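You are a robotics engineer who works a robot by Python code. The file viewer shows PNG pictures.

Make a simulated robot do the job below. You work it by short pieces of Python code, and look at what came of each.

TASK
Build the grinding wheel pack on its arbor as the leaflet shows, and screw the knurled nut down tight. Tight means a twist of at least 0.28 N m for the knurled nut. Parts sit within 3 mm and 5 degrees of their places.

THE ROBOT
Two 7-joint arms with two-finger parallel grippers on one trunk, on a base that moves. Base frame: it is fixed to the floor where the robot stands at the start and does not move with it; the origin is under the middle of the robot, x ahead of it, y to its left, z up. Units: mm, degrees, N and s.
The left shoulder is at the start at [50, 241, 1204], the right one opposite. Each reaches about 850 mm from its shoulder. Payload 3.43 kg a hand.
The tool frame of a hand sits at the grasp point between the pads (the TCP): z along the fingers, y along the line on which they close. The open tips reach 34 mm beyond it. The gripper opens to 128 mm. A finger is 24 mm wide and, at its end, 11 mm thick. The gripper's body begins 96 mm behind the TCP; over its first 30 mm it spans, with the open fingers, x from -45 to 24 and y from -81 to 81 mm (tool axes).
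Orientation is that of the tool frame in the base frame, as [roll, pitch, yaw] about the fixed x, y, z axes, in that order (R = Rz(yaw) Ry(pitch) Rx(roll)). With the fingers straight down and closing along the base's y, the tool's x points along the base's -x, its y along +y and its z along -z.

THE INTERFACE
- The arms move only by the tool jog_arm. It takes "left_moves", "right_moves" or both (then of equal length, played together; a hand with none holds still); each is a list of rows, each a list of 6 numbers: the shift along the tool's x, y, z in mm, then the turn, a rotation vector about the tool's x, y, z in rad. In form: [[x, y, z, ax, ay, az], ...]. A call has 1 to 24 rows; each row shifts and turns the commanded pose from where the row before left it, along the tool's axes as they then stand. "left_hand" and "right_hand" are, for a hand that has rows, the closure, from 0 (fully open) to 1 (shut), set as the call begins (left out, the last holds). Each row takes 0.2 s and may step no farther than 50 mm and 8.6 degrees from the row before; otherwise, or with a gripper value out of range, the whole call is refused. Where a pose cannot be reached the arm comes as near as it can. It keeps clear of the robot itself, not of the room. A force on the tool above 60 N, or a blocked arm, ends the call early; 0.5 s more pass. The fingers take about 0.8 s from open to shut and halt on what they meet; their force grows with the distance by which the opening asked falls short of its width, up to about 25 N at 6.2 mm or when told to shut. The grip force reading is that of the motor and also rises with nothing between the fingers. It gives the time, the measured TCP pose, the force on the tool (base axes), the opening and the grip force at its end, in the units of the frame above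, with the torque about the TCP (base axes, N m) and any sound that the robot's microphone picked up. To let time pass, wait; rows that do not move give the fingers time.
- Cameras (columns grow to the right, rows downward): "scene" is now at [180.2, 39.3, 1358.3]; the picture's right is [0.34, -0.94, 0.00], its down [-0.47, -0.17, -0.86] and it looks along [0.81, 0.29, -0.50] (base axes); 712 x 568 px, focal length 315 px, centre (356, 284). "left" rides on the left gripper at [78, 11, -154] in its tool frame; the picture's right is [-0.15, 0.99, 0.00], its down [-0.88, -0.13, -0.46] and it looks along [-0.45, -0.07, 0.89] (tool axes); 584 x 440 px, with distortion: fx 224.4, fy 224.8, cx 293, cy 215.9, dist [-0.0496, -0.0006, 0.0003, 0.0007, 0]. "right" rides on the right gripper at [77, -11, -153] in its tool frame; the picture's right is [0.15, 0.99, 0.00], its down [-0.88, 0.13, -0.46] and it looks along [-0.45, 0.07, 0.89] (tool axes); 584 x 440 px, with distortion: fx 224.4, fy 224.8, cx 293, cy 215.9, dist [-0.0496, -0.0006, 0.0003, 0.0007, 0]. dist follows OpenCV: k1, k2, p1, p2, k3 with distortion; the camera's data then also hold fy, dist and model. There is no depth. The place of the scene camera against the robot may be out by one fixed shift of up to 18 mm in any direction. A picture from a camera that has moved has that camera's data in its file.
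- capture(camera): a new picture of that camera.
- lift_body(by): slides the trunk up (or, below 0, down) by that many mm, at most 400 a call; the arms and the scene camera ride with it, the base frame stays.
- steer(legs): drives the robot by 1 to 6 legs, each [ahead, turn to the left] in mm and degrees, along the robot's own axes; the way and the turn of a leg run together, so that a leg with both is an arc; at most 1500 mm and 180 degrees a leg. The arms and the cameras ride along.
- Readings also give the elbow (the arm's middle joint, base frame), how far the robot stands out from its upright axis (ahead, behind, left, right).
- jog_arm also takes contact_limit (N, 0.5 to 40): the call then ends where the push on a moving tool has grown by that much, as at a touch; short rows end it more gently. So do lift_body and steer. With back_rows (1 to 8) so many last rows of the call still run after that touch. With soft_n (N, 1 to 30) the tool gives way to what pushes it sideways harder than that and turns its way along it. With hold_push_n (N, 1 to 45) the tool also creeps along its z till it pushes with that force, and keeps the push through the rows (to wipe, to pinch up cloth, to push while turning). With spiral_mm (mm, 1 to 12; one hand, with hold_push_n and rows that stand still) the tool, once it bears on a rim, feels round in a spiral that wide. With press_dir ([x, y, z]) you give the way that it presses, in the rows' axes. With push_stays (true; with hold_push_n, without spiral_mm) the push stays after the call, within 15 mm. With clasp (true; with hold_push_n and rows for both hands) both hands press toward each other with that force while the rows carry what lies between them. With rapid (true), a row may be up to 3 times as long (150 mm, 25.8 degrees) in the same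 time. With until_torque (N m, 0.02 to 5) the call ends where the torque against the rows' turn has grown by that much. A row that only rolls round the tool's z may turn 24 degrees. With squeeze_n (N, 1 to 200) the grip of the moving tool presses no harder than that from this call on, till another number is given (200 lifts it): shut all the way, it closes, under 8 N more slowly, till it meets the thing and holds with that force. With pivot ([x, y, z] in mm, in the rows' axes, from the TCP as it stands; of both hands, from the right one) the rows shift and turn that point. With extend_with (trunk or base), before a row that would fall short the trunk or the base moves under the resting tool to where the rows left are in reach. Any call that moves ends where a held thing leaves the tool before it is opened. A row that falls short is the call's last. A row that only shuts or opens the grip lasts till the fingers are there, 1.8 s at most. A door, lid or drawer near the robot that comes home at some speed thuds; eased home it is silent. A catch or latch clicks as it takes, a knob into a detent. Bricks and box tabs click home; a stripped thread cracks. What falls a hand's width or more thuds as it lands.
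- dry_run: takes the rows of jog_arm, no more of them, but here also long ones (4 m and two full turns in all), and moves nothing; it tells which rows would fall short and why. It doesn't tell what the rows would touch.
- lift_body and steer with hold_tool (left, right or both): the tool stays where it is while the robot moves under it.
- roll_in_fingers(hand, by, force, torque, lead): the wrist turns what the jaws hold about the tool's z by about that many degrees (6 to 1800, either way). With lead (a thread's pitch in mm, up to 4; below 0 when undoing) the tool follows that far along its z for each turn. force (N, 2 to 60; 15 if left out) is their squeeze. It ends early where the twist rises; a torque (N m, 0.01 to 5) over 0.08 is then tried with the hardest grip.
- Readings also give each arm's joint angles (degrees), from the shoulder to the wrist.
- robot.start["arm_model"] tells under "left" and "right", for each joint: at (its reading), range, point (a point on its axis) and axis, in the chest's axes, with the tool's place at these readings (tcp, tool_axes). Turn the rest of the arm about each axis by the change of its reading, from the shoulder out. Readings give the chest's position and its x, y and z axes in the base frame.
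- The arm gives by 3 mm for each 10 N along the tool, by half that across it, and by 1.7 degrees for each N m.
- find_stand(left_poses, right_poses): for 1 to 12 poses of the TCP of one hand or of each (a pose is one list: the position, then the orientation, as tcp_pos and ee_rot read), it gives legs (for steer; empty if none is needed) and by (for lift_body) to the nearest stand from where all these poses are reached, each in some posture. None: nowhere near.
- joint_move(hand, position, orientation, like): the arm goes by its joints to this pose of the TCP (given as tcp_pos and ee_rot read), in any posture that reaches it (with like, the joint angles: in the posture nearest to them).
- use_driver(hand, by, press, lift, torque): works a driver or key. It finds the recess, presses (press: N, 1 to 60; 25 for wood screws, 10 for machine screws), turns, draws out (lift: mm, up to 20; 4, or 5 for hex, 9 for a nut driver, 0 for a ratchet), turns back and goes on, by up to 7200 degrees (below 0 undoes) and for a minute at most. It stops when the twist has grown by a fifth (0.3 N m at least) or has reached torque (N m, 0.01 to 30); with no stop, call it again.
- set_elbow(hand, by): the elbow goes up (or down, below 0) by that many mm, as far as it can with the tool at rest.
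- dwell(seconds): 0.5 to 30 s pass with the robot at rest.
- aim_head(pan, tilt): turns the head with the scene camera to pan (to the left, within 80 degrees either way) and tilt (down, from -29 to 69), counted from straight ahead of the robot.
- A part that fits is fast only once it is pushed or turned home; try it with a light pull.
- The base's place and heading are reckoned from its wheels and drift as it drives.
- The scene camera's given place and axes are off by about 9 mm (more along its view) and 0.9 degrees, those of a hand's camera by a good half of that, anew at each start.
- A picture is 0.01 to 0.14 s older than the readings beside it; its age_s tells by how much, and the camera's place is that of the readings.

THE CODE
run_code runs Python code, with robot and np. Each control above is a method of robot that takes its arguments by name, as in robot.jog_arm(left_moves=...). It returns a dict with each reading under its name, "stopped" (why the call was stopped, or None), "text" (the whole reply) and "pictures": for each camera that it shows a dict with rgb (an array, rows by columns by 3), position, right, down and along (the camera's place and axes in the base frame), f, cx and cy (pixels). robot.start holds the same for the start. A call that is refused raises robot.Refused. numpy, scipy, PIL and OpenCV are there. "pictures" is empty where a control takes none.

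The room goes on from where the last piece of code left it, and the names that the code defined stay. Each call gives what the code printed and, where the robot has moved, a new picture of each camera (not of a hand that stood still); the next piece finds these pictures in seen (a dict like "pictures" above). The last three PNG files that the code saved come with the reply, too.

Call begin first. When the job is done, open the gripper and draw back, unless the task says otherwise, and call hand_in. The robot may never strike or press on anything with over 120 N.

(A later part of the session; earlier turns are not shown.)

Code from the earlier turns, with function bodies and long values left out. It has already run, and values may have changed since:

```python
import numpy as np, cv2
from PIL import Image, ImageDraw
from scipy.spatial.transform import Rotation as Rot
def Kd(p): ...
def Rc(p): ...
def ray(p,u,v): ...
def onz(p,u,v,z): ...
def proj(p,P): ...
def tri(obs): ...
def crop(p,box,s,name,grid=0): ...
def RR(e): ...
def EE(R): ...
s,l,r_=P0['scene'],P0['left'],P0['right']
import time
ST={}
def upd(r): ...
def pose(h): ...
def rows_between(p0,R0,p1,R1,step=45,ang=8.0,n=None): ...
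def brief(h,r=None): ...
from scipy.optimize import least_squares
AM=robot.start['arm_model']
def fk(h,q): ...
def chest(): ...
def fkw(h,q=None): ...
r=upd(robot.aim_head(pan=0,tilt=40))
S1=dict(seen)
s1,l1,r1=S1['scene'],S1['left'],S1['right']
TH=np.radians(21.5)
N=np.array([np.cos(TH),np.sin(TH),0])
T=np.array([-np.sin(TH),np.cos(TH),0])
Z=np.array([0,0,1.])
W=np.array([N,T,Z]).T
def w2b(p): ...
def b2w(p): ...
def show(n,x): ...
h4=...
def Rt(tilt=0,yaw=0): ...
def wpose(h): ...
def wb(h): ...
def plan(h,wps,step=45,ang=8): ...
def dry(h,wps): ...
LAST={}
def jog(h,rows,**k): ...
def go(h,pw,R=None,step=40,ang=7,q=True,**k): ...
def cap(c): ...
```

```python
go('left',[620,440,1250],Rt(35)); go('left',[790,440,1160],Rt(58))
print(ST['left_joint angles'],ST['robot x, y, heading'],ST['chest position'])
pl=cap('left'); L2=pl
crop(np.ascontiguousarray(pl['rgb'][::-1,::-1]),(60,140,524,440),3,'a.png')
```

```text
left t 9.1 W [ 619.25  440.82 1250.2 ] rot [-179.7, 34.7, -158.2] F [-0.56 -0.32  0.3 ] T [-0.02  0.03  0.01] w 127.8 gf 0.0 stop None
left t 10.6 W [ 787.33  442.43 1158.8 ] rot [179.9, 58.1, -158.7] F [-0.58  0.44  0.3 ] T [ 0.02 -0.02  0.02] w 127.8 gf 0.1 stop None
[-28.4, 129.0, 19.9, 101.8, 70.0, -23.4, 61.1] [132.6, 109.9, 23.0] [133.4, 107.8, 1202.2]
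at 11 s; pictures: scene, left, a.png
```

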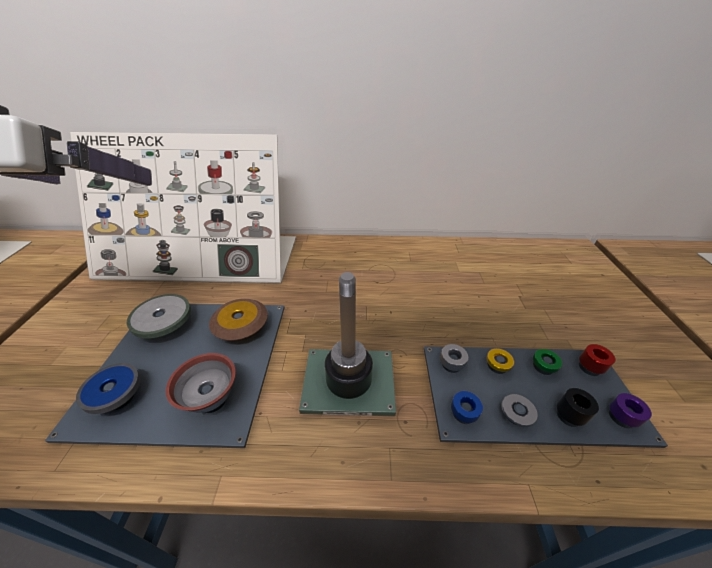

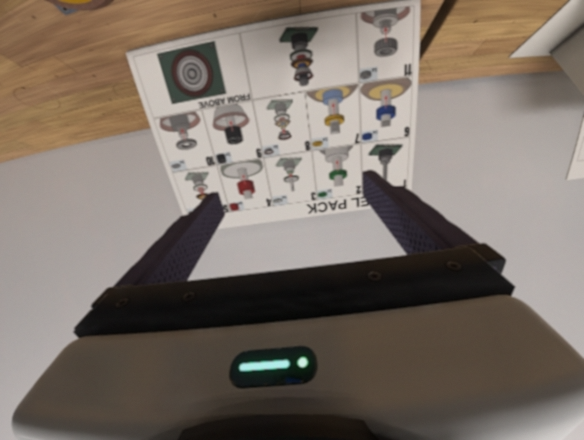

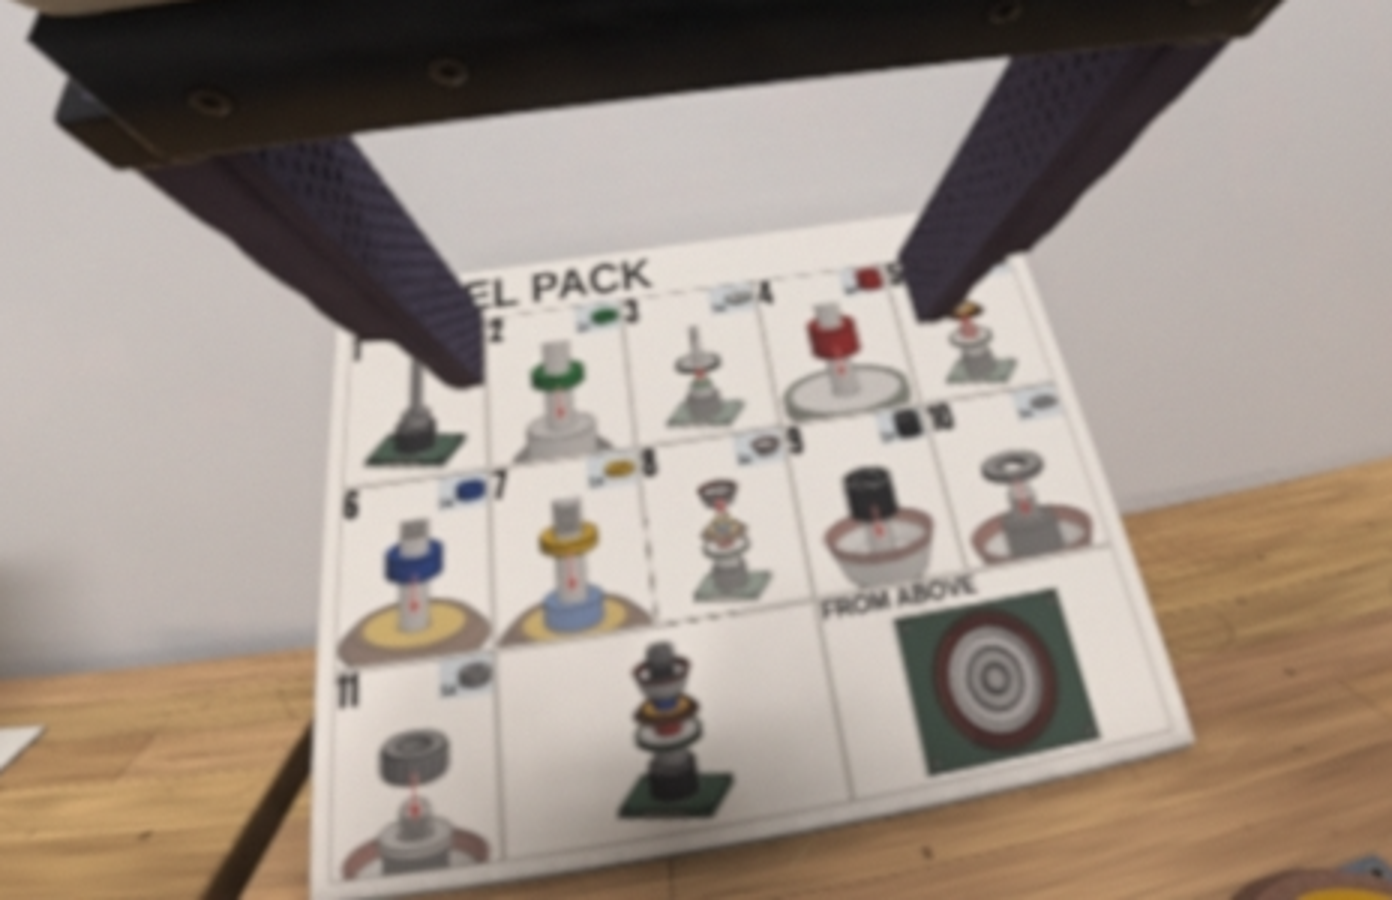

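```python
VIEWS={'left':[],'right':[],'scene':[]}
def snap(h,keep=True):
    robot.dwell(seconds=0.5)
    p=dict(cap(h)); 
    if h!='scene': p['tcp'],p['R']=pose(h); p['w']=ST[h+'_grip_width']
    p['cam']=h; p['chest']=chest()
    if keep: VIEWS[h].append(p)
    return p
go('left',[700,400,1150],Rt(20))
ims=[]
for pw,R in [([730,380,1100],Rt(5,0)),([740,290,1060],Rt(0,0)),([660,290,1080],Rt(0,-35)),([650,380,1080],Rt(0,35)),([700,330,1080],Rt(25,0)),([600,300,1060],Rt(0,0))]:
    d=dry('left',[(pw,R)])
    if 'every row' not in d: print(pw,d); continue
    go('left',pw,R); ims.append(snap('left')['rgb'])
def sheet(ims,name,cols=3):
    h,w=ims[0].shape[:2]; rows=(len(ims)+cols-1)//cols
    A=np.zeros((h*rows,w*cols,3),np.uint8)
    for i,m in enumerate(ims): A[i//cols*h:i//cols*h+h,i%cols*w:i%cols*w+w]=m
    Image.fromarray(A).save(name)
sheet(ims,'a.png'); print(ST['chest position'],ST['robot x, y, heading'])
```

```text
left t 12.2 W [ 702.62  396.8  1152.2 ] rot [179.9, 20.1, -158.6] F [-0.57 -1.17 -0.1 ] T [-0.04 -0.01  0.03] w 127.8 gf 0.1 stop None
left t 13.3 W [ 730.66  382.31 1100.4 ] rot [-179.9, 4.8, -158.6] F [ 0.39  0.17 -0.2 ] T [ 0.02 -0.01  0.01] w 127.8 gf 0.0 stop None
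[740, 290, 1060] left hand would fall short: row 13, 15, 17, 19 (row 13: joint 1, 2 at its end (1 is at the shoulder); short by 5.0 mm and 0.0 degrees; another posture of the arm reaches the last pose; with extend_with the robot looks for a place from which the rows are in reach)
left t 15.9 W [ 662.32  290.68 1076.9 ] rot [179.8, 0.4, 166.7] F [-0.04 -0.09 -0.1 ] T [-0.02 -0.01  0.  ] w 127.8 gf 0.0 stop None
left t 18.9 W [ 648.89  377.45 1081.6 ] rot [179.9, 0.0, -123.6] F [ 0.78 -0.2   0.  ] T [-0.02  0.03 -0.04] w 127.8 gf 0.1 stop None
left t 21.3 W [ 700.02  332.37 1080.  ] rot [179.8, 24.8, -158.7] F [-0.5  -0.99  0.1 ] T [-0.06  0.02 -0.05] w 127.8 gf 0.0 stop None
left t 23.0 W [ 599.61  297.65 1059.5 ] rot [180.0, 0.2, -158.2] F [-0.29 -0.74  0.6 ] T [-0.04  0.01  0.03] w 127.8 gf 0.0 stop None
[133.6, 108.1, 1204.1] [132.6, 109.9, 23.0]
at 23 s; pictures: scene, left, a.png
```

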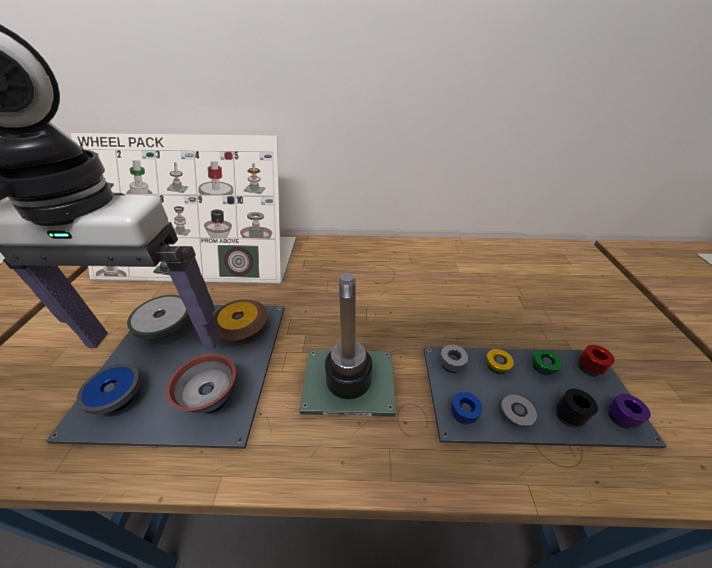

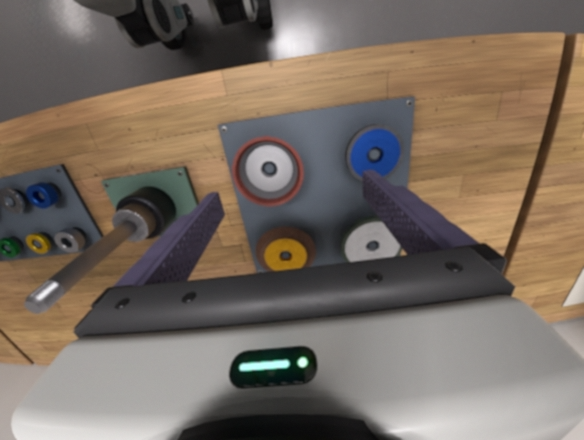

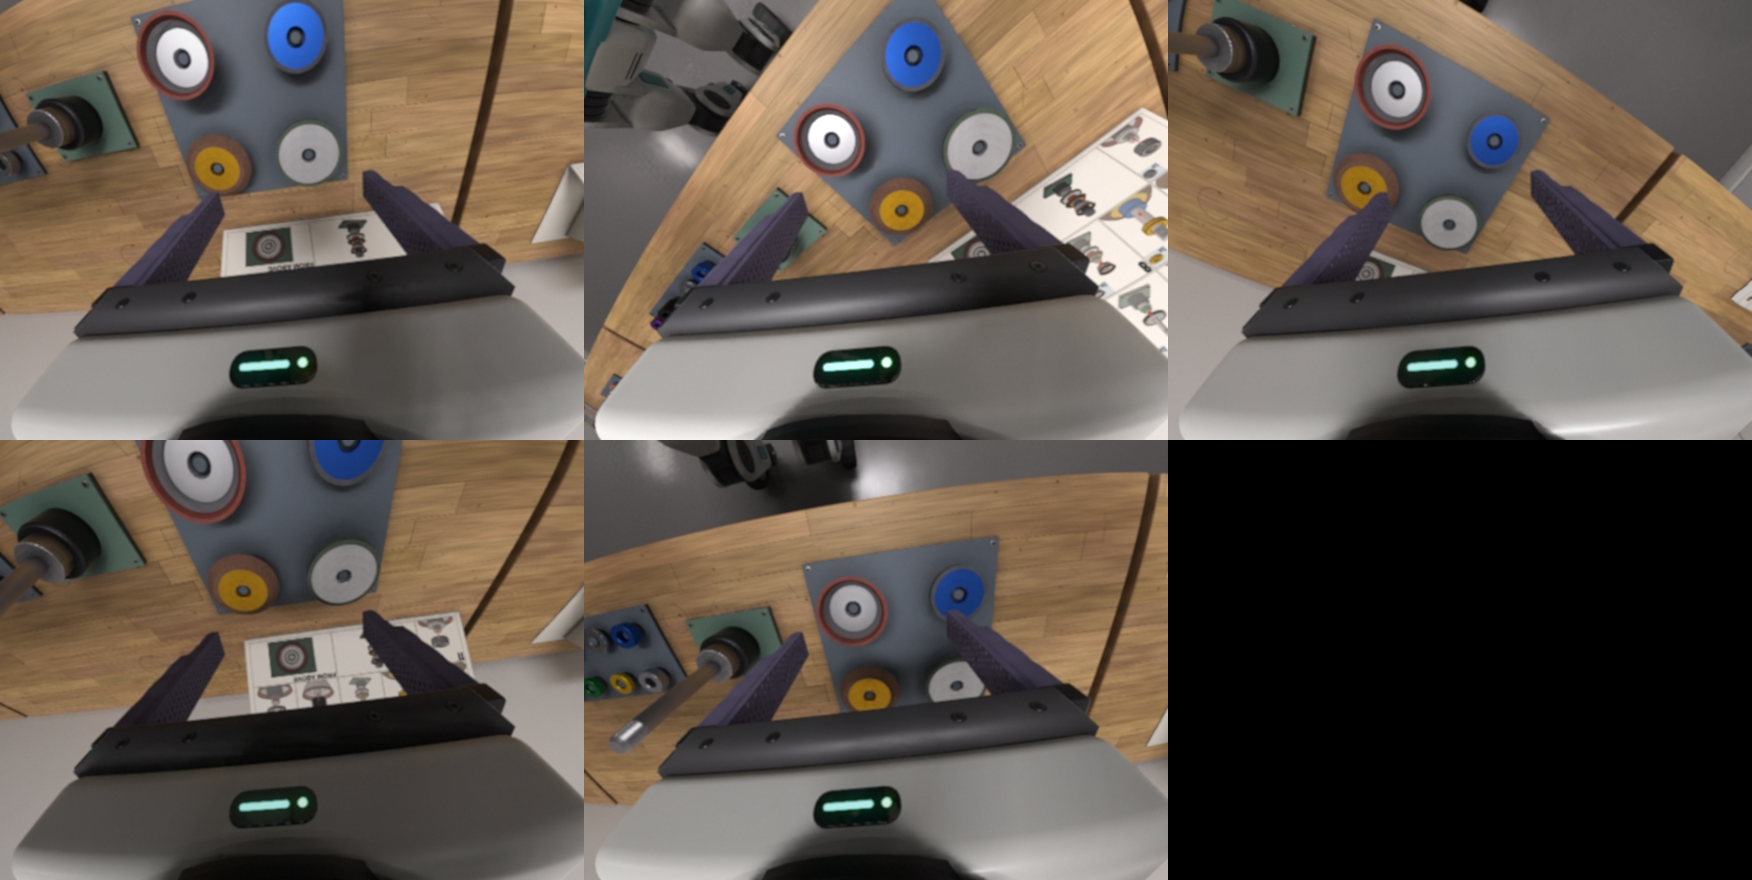

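```python
print(ST['left_joint angles'],b2w(ST['left_elbow']))
def ik(h,pw,R,q0,dz=0,wm=0.0):
    c,C=chest(); c=c+np.array([0,0,dz]); pt=C.T@(w2b(pw)-c); Rt_=C.T@R
    rg=np.array(AM[h]['range']); mid=rg.mean(1); hw=(rg[:,1]-rg[:,0])/2
    def f(q):
        p,Rr,_=fk(h,q)
        return np.r_[p-pt,Rot.from_matrix(Rr@Rt_.T).as_rotvec()*300,wm*((q-mid)/hw)**3+1e-3*(q-q0)*(wm==0)]
    o=least_squares(f,np.clip(q0,rg[:,0]+1e-3,rg[:,1]-1e-3),bounds=(rg[:,0],rg[:,1]),max_nfev=80)
    q=o.x; return q,np.linalg.norm(o.fun[:6]),np.min(np.minimum(q-rg[:,0],rg[:,1]-q))
rng=np.random.default_rng(0)
def fam(h,pw,R,n=8,dz=0):
    rg=np.array(AM[h]['range']);out=[]
    for i in range(n):
        q,e,m=ik(h,pw,R,rng.uniform(rg[:,0],rg[:,1])*0.8,dz,wm=1.0)
        if e<1 and not any(np.abs(q-o).max()<8 for o in out):
            out.append(q); print('  ',np.round(q),'margin',round(m),'elbow',np.round(b2w(fkw(h,q)[2][3])))
t0=time.time()
for h,pw in [('left',[729,263,970]),('left',[640,70,1150]),('right',[640,70,1150]),('right',[640,70,1000]),('right',[670,-255,940])]:
    print(h,pw); fam(h,pw,Rt(0))
print(time.time()-t0)
```

```text
[-42.3, 139.8, 43.6, 105.3, 121.8, -72.4, 44.5] [ 382.85  487.61 1377.7 ]
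left [729, 263, 970]
   [  96.   29. -100.   70.  -83.   85. -141.] margin 30 elbow [ 484.  435. 1228.]
left [640, 70, 1150]
   [117.   8. -96.  71. 116. -96.  62.] margin 19 elbow [ 484.  324. 1344.]
   [ 120.    8. -101.   71.  -60.   94. -119.] margin 21 elbow [ 478.  321. 1356.]
right [640, 70, 1150]
   [117.   5. -96.  69. 116. -97.  65.] margin 18 elbow [ 498. -191. 1342.]
   [ 120.    5. -101.   69.  -60.   94. -117.] margin 21 elbow [ 491. -189. 1355.]
right [640, 70, 1000]
   [100.   8. -97.  79. 100. -86.  71.] margin 29 elbow [ 526. -207. 1253.]
right [670, -255, 940]
   [ 89.  54. -94.  91.  89. -86.  38.] margin 29 elbow [ 422. -424. 1199.]
   [ 83.  54. -85.  91.  86. -89.  38.] margin 26 elbow [ 421. -423. 1182.]
   [119. -21. 140.  91.  57.  56. 134.] margin 2 elbow [ 481.  -84. 1335.]
4.8787336349487305
at 23 s; pictures: none, as the robot has not moved
```

```python
go('left',[560,420,1200],Rt(0)); go('left',[520,520,1240],Rt(10))
q,e,m=ik('left',[520,520,1200],Rt(10),np.array([120,50,-110,100,110,-85,40.]),wm=1.0);print(q,e,m)
try:
    r=upd(robot.joint_move(hand='left',position=list(w2b([520,520,1200])),orientation=list(EE(Rt(10))),like=[float(x) for x in q])); print(r['text'])
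except robot.Refused as e: print('refused',e)
```

```text
left t 24.9 W [ 559.71  419.56 1199.  ] rot [-179.9, 0.0, -158.3] F [-0.34  0.24 -0.6 ] T [-0.01  0.   -0.04] w 127.8 gf 0.0 stop None
left t 25.9 W [ 518.84  518.52 1242.3 ] rot [180.0, 9.9, -158.9] F [-0.28  0.11  0.  ] T [ 0.01 -0.01  0.02] w 127.8 gf 0.2 stop None
[ 146.78   80.47 -109.15  100.68  103.15 -115.     20.62] 0.015882083781385666 1.4210854715202004e-14
clock: 31.1
left_tcp_pos: [293.8, 675.1, 1200.4]
left_ee_rot: [-179.9, 9.8, -158.7]
left_ft_force: [0.1, -0.3, -0.4]
left_wrist_torque: [0.02, 0.01, 0.01]
left_grip_width: 127.8
left_finger_force: 0.0
left_joint angles: [144.1, 80.4, -106.6, 100.3, 103.0, -115.1, 20.4]
left_elbow: [14.1, 647.8, 1260.1]
right_tcp_pos: [429.3, 181.6, 1373.4]
right_ee_rot: [179.9, 0.1, -157.2]
right_ft_force: [-1.0, 0.0, -0.4]
right_wrist_torque: [0.02, 0.02, 0.01]
right_grip_width: 128.0
right_finger_force: 0.1
right_joint angles: [149.3, 13.5, -91.8, 72.8, -34.7, 115.1, -108.5]
right_elbow: [436.6, -81.5, 1468.6]
trunk travel left (down, up): [-375.0, 26.0]
robot x, y, heading: [132.6, 109.9, 23.0]
stands out: [395.0, 280.0, 602.0, 356.0]
chest position: [133.0, 107.1, 1204.3]
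chest axes: [[0.9219, 0.3874, 0.0], [-0.3874, 0.9219, 0.0001], [0.0, -0.0001, 1.0]]
head pan, tilt: [0.1, 40.0]
at 31 s; pictures: scene, left
```

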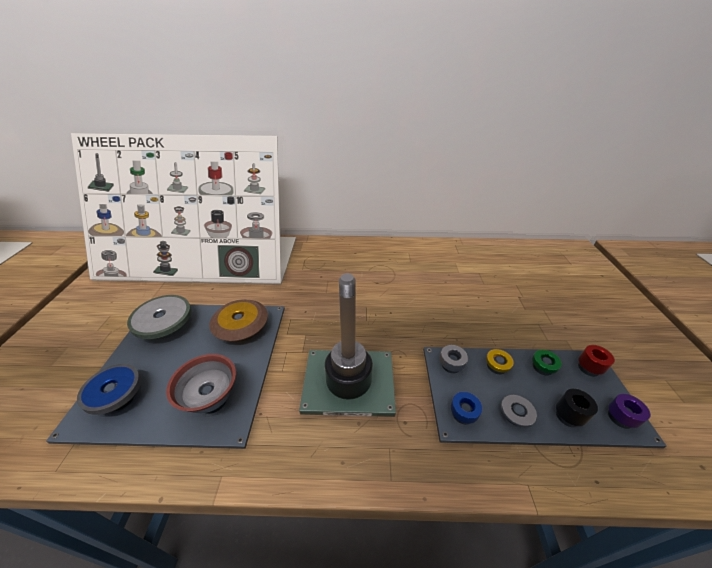

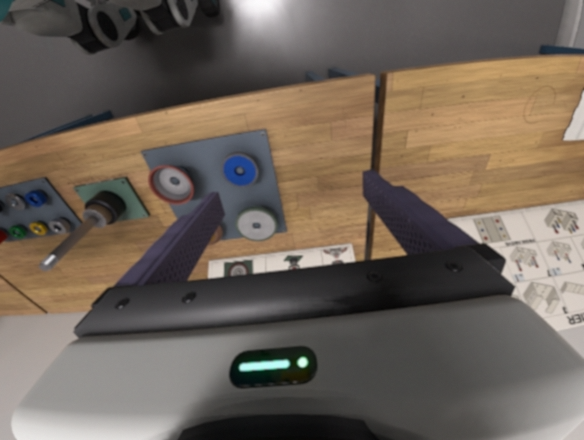

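```python
def sgo(h,pw,R=None,**k):
    d=dry(h,[(pw,R)])
    if 'every row' not in d: print('DRY',pw,d); return None
    return go(h,pw,R,**k)
snap('scene')
ims=[]
for pw,R in [([600,40,1260],Rt(10,0)),([650,60,1200],Rt(0,0)),([640,-130,1200],Rt(0,0)),([660,-150,1060],Rt(0,0)),([660,-260,1030],Rt(0,0)),([640,-220,1050],Rt(0,40)),([640,-220,1050],Rt(0,-40)),([670,-220,1030],Rt(30,0)),([580,-220,1030],Rt(0,0))]:
    if sgo('right',pw,R): ims.append(snap('right')['rgb']); print(ST['right_joint angles'])
sheet(ims,'a.png'); print(ST['chest position'],ST['robot x, y, heading'])
```

```text
right t 33.0 W [ 599.77   41.04 1260.6 ] rot [-179.8, 9.5, -158.3] F [0.63 0.5  0.6 ] T [-0.03 -0.01  0.04] w 128.0 gf 0.0 stop None
[137.4, 10.8, -101.0, 76.6, -53.5, 96.3, -114.9]
right t 34.5 W [ 651.37   61.23 1199.6 ] rot [179.7, -0.1, -158.7] F [-0.35 -0.08  0.1 ] T [ 0.05  0.   -0.02] w 128.0 gf 0.0 stop None
[125.1, 2.7, -103.5, 59.5, -54.0, 98.3, -123.1]
right t 36.4 W [ 637.23 -135.36 1198.2 ] rot [179.6, 0.5, -158.7] F [ 1.19  0.28 -0.8 ] T [-0.01  0.02  0.03] w 128.0 gf 0.0 stop None
[130.2, 35.3, -106.7, 84.7, -58.8, 100.0, -131.0]
right t 38.1 W [ 661.   -153.33 1064.9 ] rot [-179.7, 0.0, -158.3] F [ 0.07  0.19 -0.1 ] T [-0.02  0.03  0.  ] w 128.0 gf 0.1 stop None
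[118.9, 38.5, -113.8, 91.4, -68.0, 85.2, -131.6]
right t 39.6 W [ 662.01 -257.98 1027.7 ] rot [-180.0, 0.1, -158.3] F [-0.9  1.   0.4] T [-0.04  0.05 -0.02] w 128.0 gf 0.1 stop None
[117.7, 52.1, -118.1, 92.2, -73.6, 84.1, -143.7]
right t 42.2 W [ 637.98 -217.23 1050.3 ] rot [180.0, -0.3, -118.8] F [-0.07 -0.19 -0.2 ] T [0.02 0.05 0.01] w 128.0 gf 0.1 stop None
[96.8, 53.1, -84.8, 98.4, -84.3, 100.3, -172.4]
right t 45.4 W [ 641.78 -219.59 1050.2 ] rot [-180.0, 0.0, 161.4] F [-0.1   0.58  0.1 ] T [-0.02 -0.02 -0.03] w 128.0 gf 0.3 stop None
[96.5, 53.2, -84.4, 98.0, -84.6, 100.2, -93.0]
right t 47.7 W [ 669.52 -219.02 1030.4 ] rot [-179.9, 29.9, -158.3] F [-0.78 -0.34  0.4 ] T [ 0.03 -0.02  0.  ] w 128.0 gf 0.1 stop None
[91.4, 65.5, -86.0, 120.9, -112.0, 78.1, -121.5]
right t 49.8 W [ 579.65 -221.78 1029.1 ] rot [179.8, 0.3, -158.4] F [ 0.54 -0.54  0.5 ] T [-0.    0.02 -0.01] w 128.0 gf 0.0 stop None
[95.5, 62.2, -85.4, 114.2, -83.9, 97.2, -126.5]
[134.0, 107.9, 1205.1] [132.6, 109.9, 23.0]
at 50 s; pictures: scene, right, a.png
```

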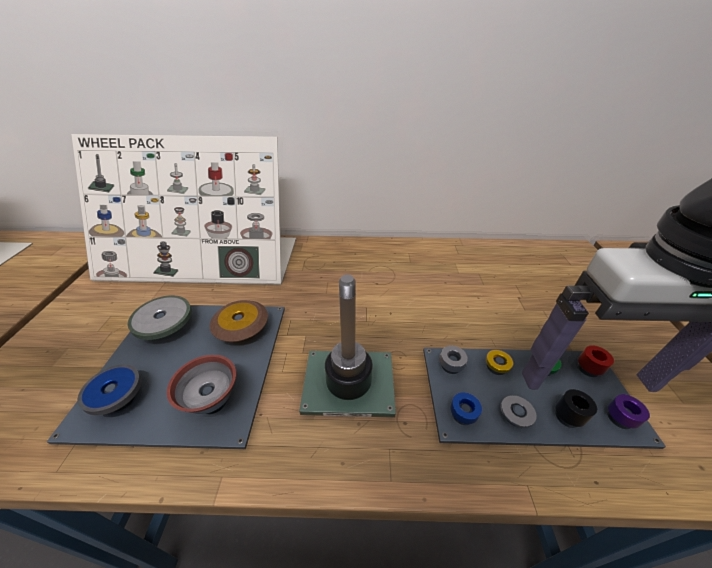

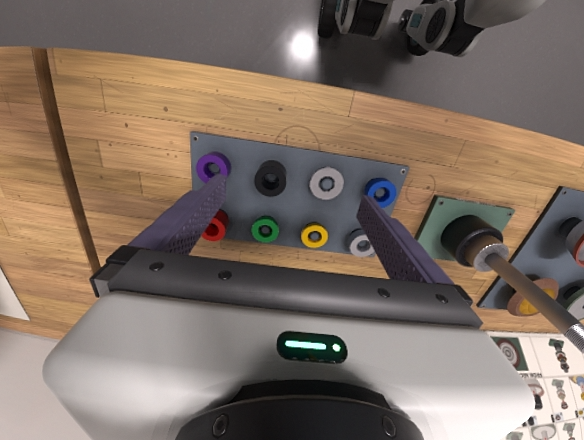

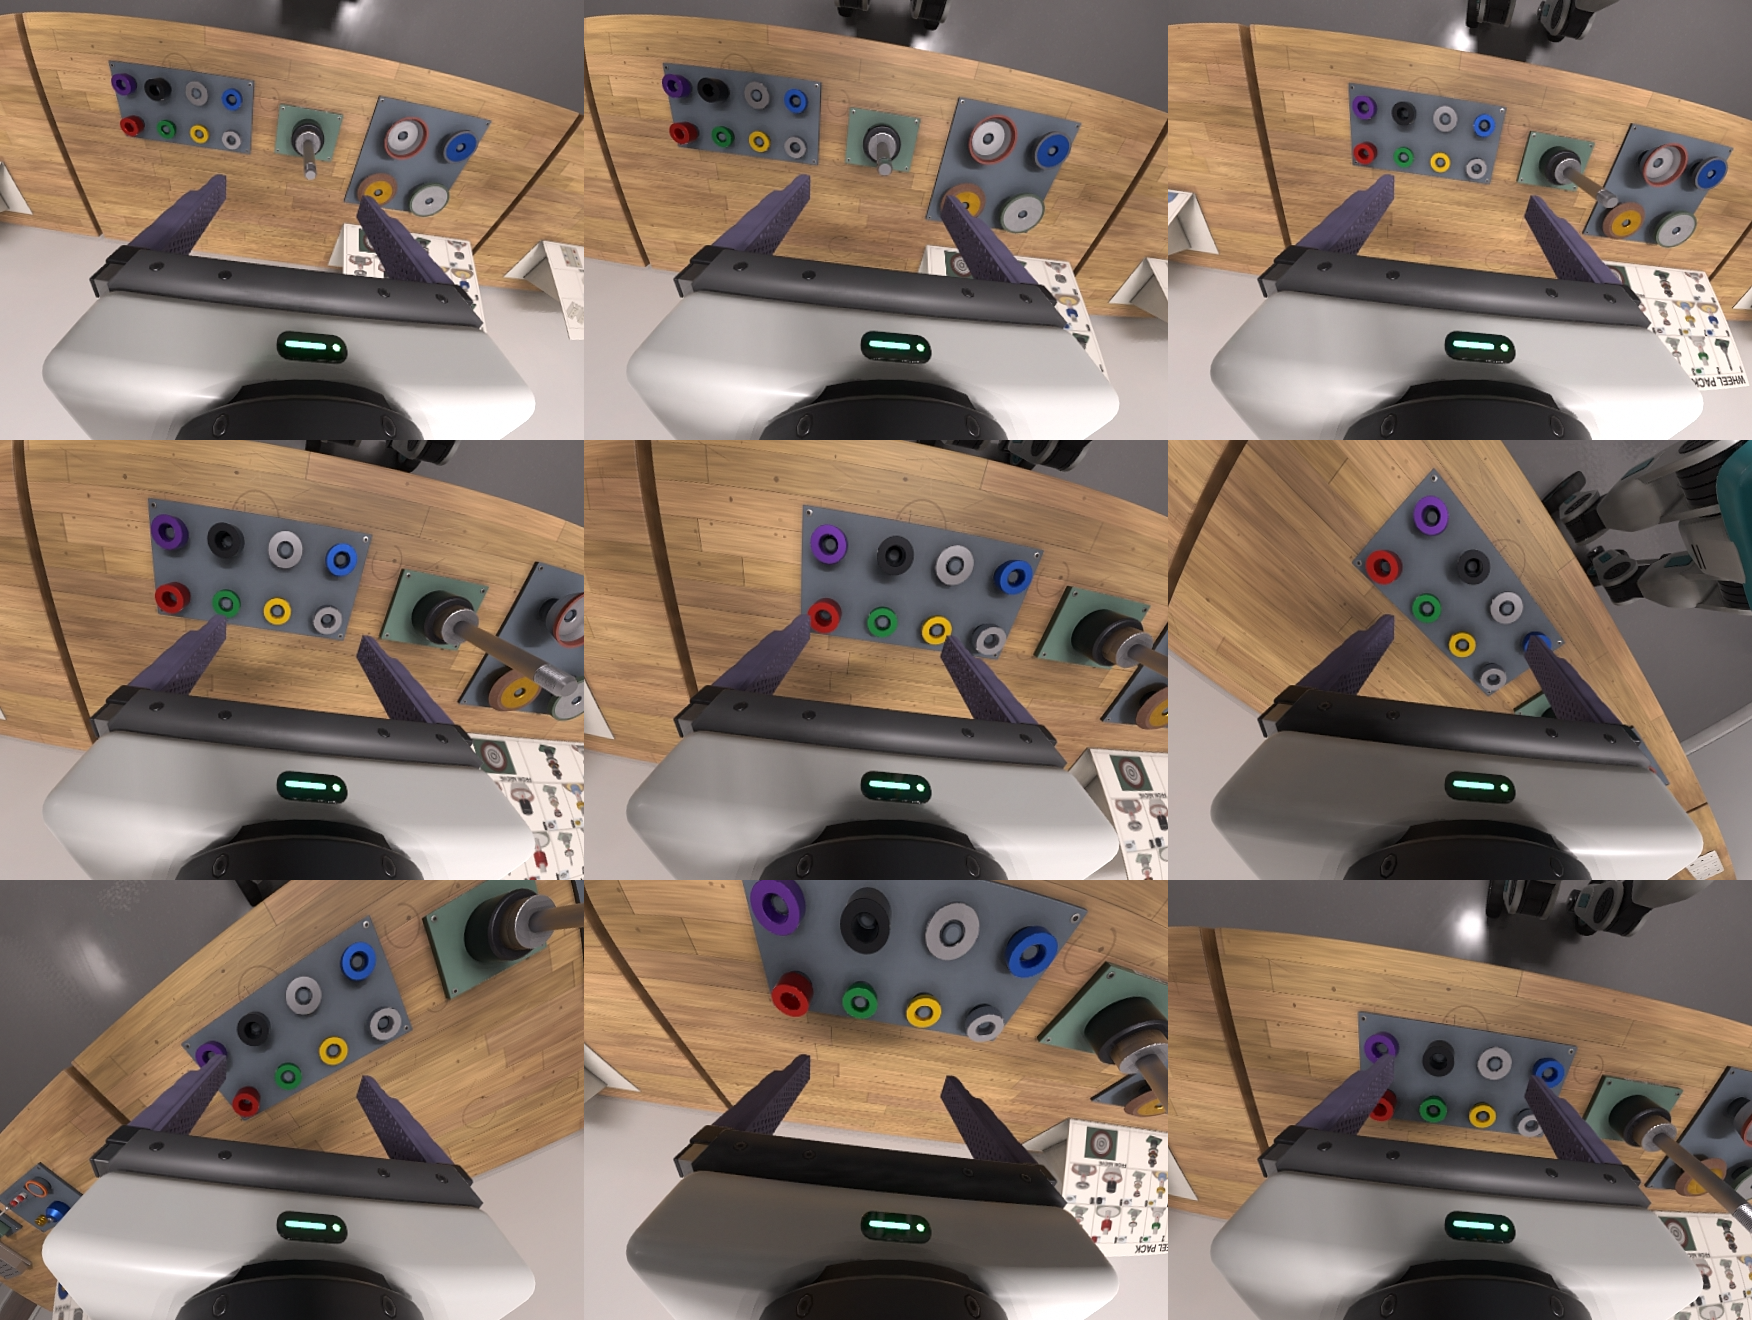

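```python
ims=[]
for pw,R in [([580,-220,1000],Rt(45,0)),([580,-130,1000],Rt(45,25)),([520,-30,1030],Rt(20,25)),([510,20,1000],Rt(20,10))]:
    if sgo('right',pw,R): ims.append(snap('right')['rgb']); print(ST['right_joint angles'])
sheet([np.ascontiguousarray(i[::-1,::-1]) for i in ims],'a.png',2)
```

```text
right t 51.9 W [ 580.06 -218.82 1006.  ] rot [179.9, 35.1, -158.6] F [0.17 0.15 0.1 ] T [-0.01 -0.02  0.  ] w 128.0 gf 0.1 stop None
[86.5, 78.7, -88.1, 143.8, -124.5, 76.3, -109.5]
DRY [580, -130, 1000] right hand would fall short: row 3, 7, 12 (row 3: joint 4 at its end (1 is at the shoulder); short by 6.0 mm and 1.0 degrees; the last pose is in reach with the trunk moved by -150.0 mm; with extend_with the robot looks for a place from which the rows are in reach)
right t 53.9 W [ 517.71  -29.5  1030.2 ] rot [-179.8, 20.0, -133.3] F [0.57 0.63 0.6 ] T [0.01 0.02 0.  ] w 128.0 gf 0.0 stop None
[97.8, 38.9, -85.7, 136.8, -98.5, 86.6, -105.4]
right t 55.4 W [510.84  17.17 998.6 ] rot [-179.8, 19.9, -148.4] F [-0.04  0.45 -0.1 ] T [ 0.02  0.02 -0.01] w 128.0 gf 0.1 stop None
[95.4, 23.2, -90.3, 131.6, -104.7, 91.6, -80.4]
at 56 s; pictures: scene, right, a.png
```

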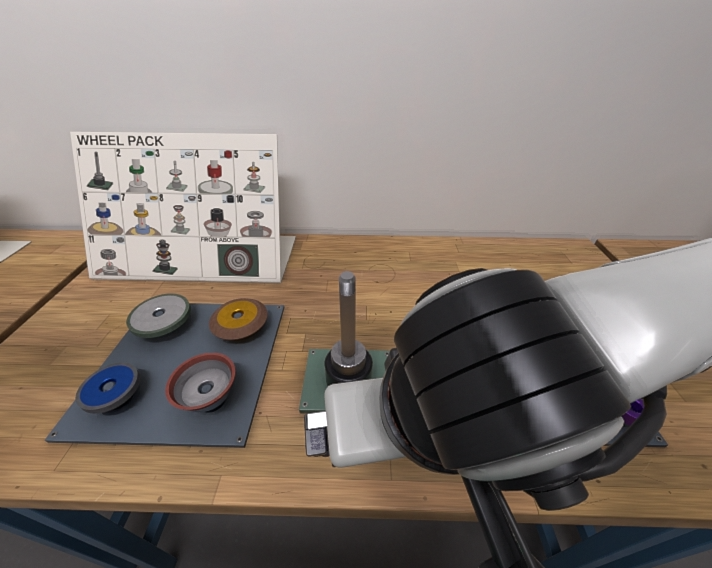

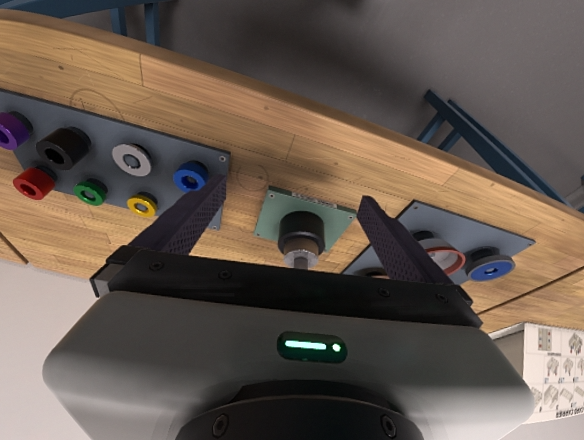

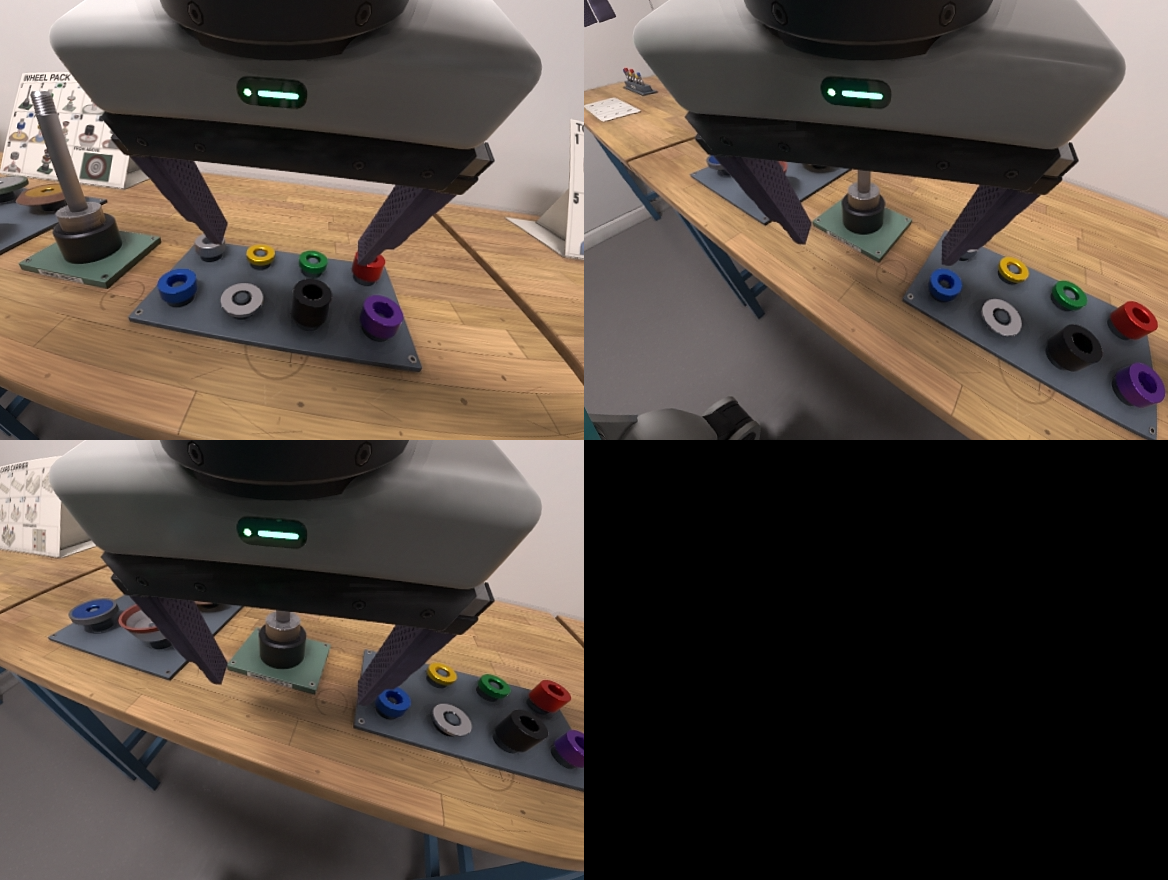

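```python
go('right',[560,-120,1080],Rt(10,0))
V=VIEWS['right']
a=crop(np.ascontiguousarray(V[-1]['rgb'][::-1,::-1]),(215,170,345,260),8,None)
b=crop(np.ascontiguousarray(V[-3]['rgb'][::-1,::-1]),(10,80,140,290),5,None)
A=Image.new('RGB',(a.width+b.width,max(a.height,b.height)));A.paste(a,(0,0));A.paste(b,(a.width,0));A.save('a.png')
# rectify onto table plane
def projW(p,Pw): return proj(p,np.atleast_2d(Pw)@W.T)
def rect(p,z,n0=440,n1=900,t0=-480,t1=600,res=1.0):
    nn,tt=np.meshgrid(np.arange(n1,n0,-res),np.arange(t1,t0,-res),indexing='ij')
    P=np.stack([nn.ravel(),tt.ravel(),np.full(nn.size,z)],1)@W.T
    X=(P-np.array(p['position']))@Rc(p); K,d=Kd(p)
    x=X[:,0]/X[:,2];y=X[:,1]/X[:,2];r2=x*x+y*y;k=1+d[0]*r2+d[1]*r2*r2
    u=K[0,0]*(x*k+2*d[2]*x*y+d[3]*(r2+2*x*x))+K[0,2];v=K[1,1]*(y*k+d[2]*(r2+2*y*y)+2*d[3]*x*y)+K[1,2]
    bad=(X[:,2]<10)|(r2>4.5);u[bad]=-10;v[bad]=-10
    return cv2.remap(p['rgb'],u.reshape(nn.shape).astype('f4'),v.reshape(nn.shape).astype('f4'),cv2.INTER_CUBIC),X[:,2].reshape(nn.shape)
sheet([rect(p,890)[0] for p in [V[1],V[3],V[7],VIEWS['left'][0],VIEWS['left'][1],VIEWS['scene'][0]]],'b.png',2)
```

```text
right t 57.4 W [ 559.88 -120.8  1081.5 ] rot [179.5, 10.2, -158.6] F [0.26 0.11 0.  ] T [0.   0.03 0.  ] w 128.0 gf 0.1 stop None
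at 57 s; pictures: scene, right, a.png
```

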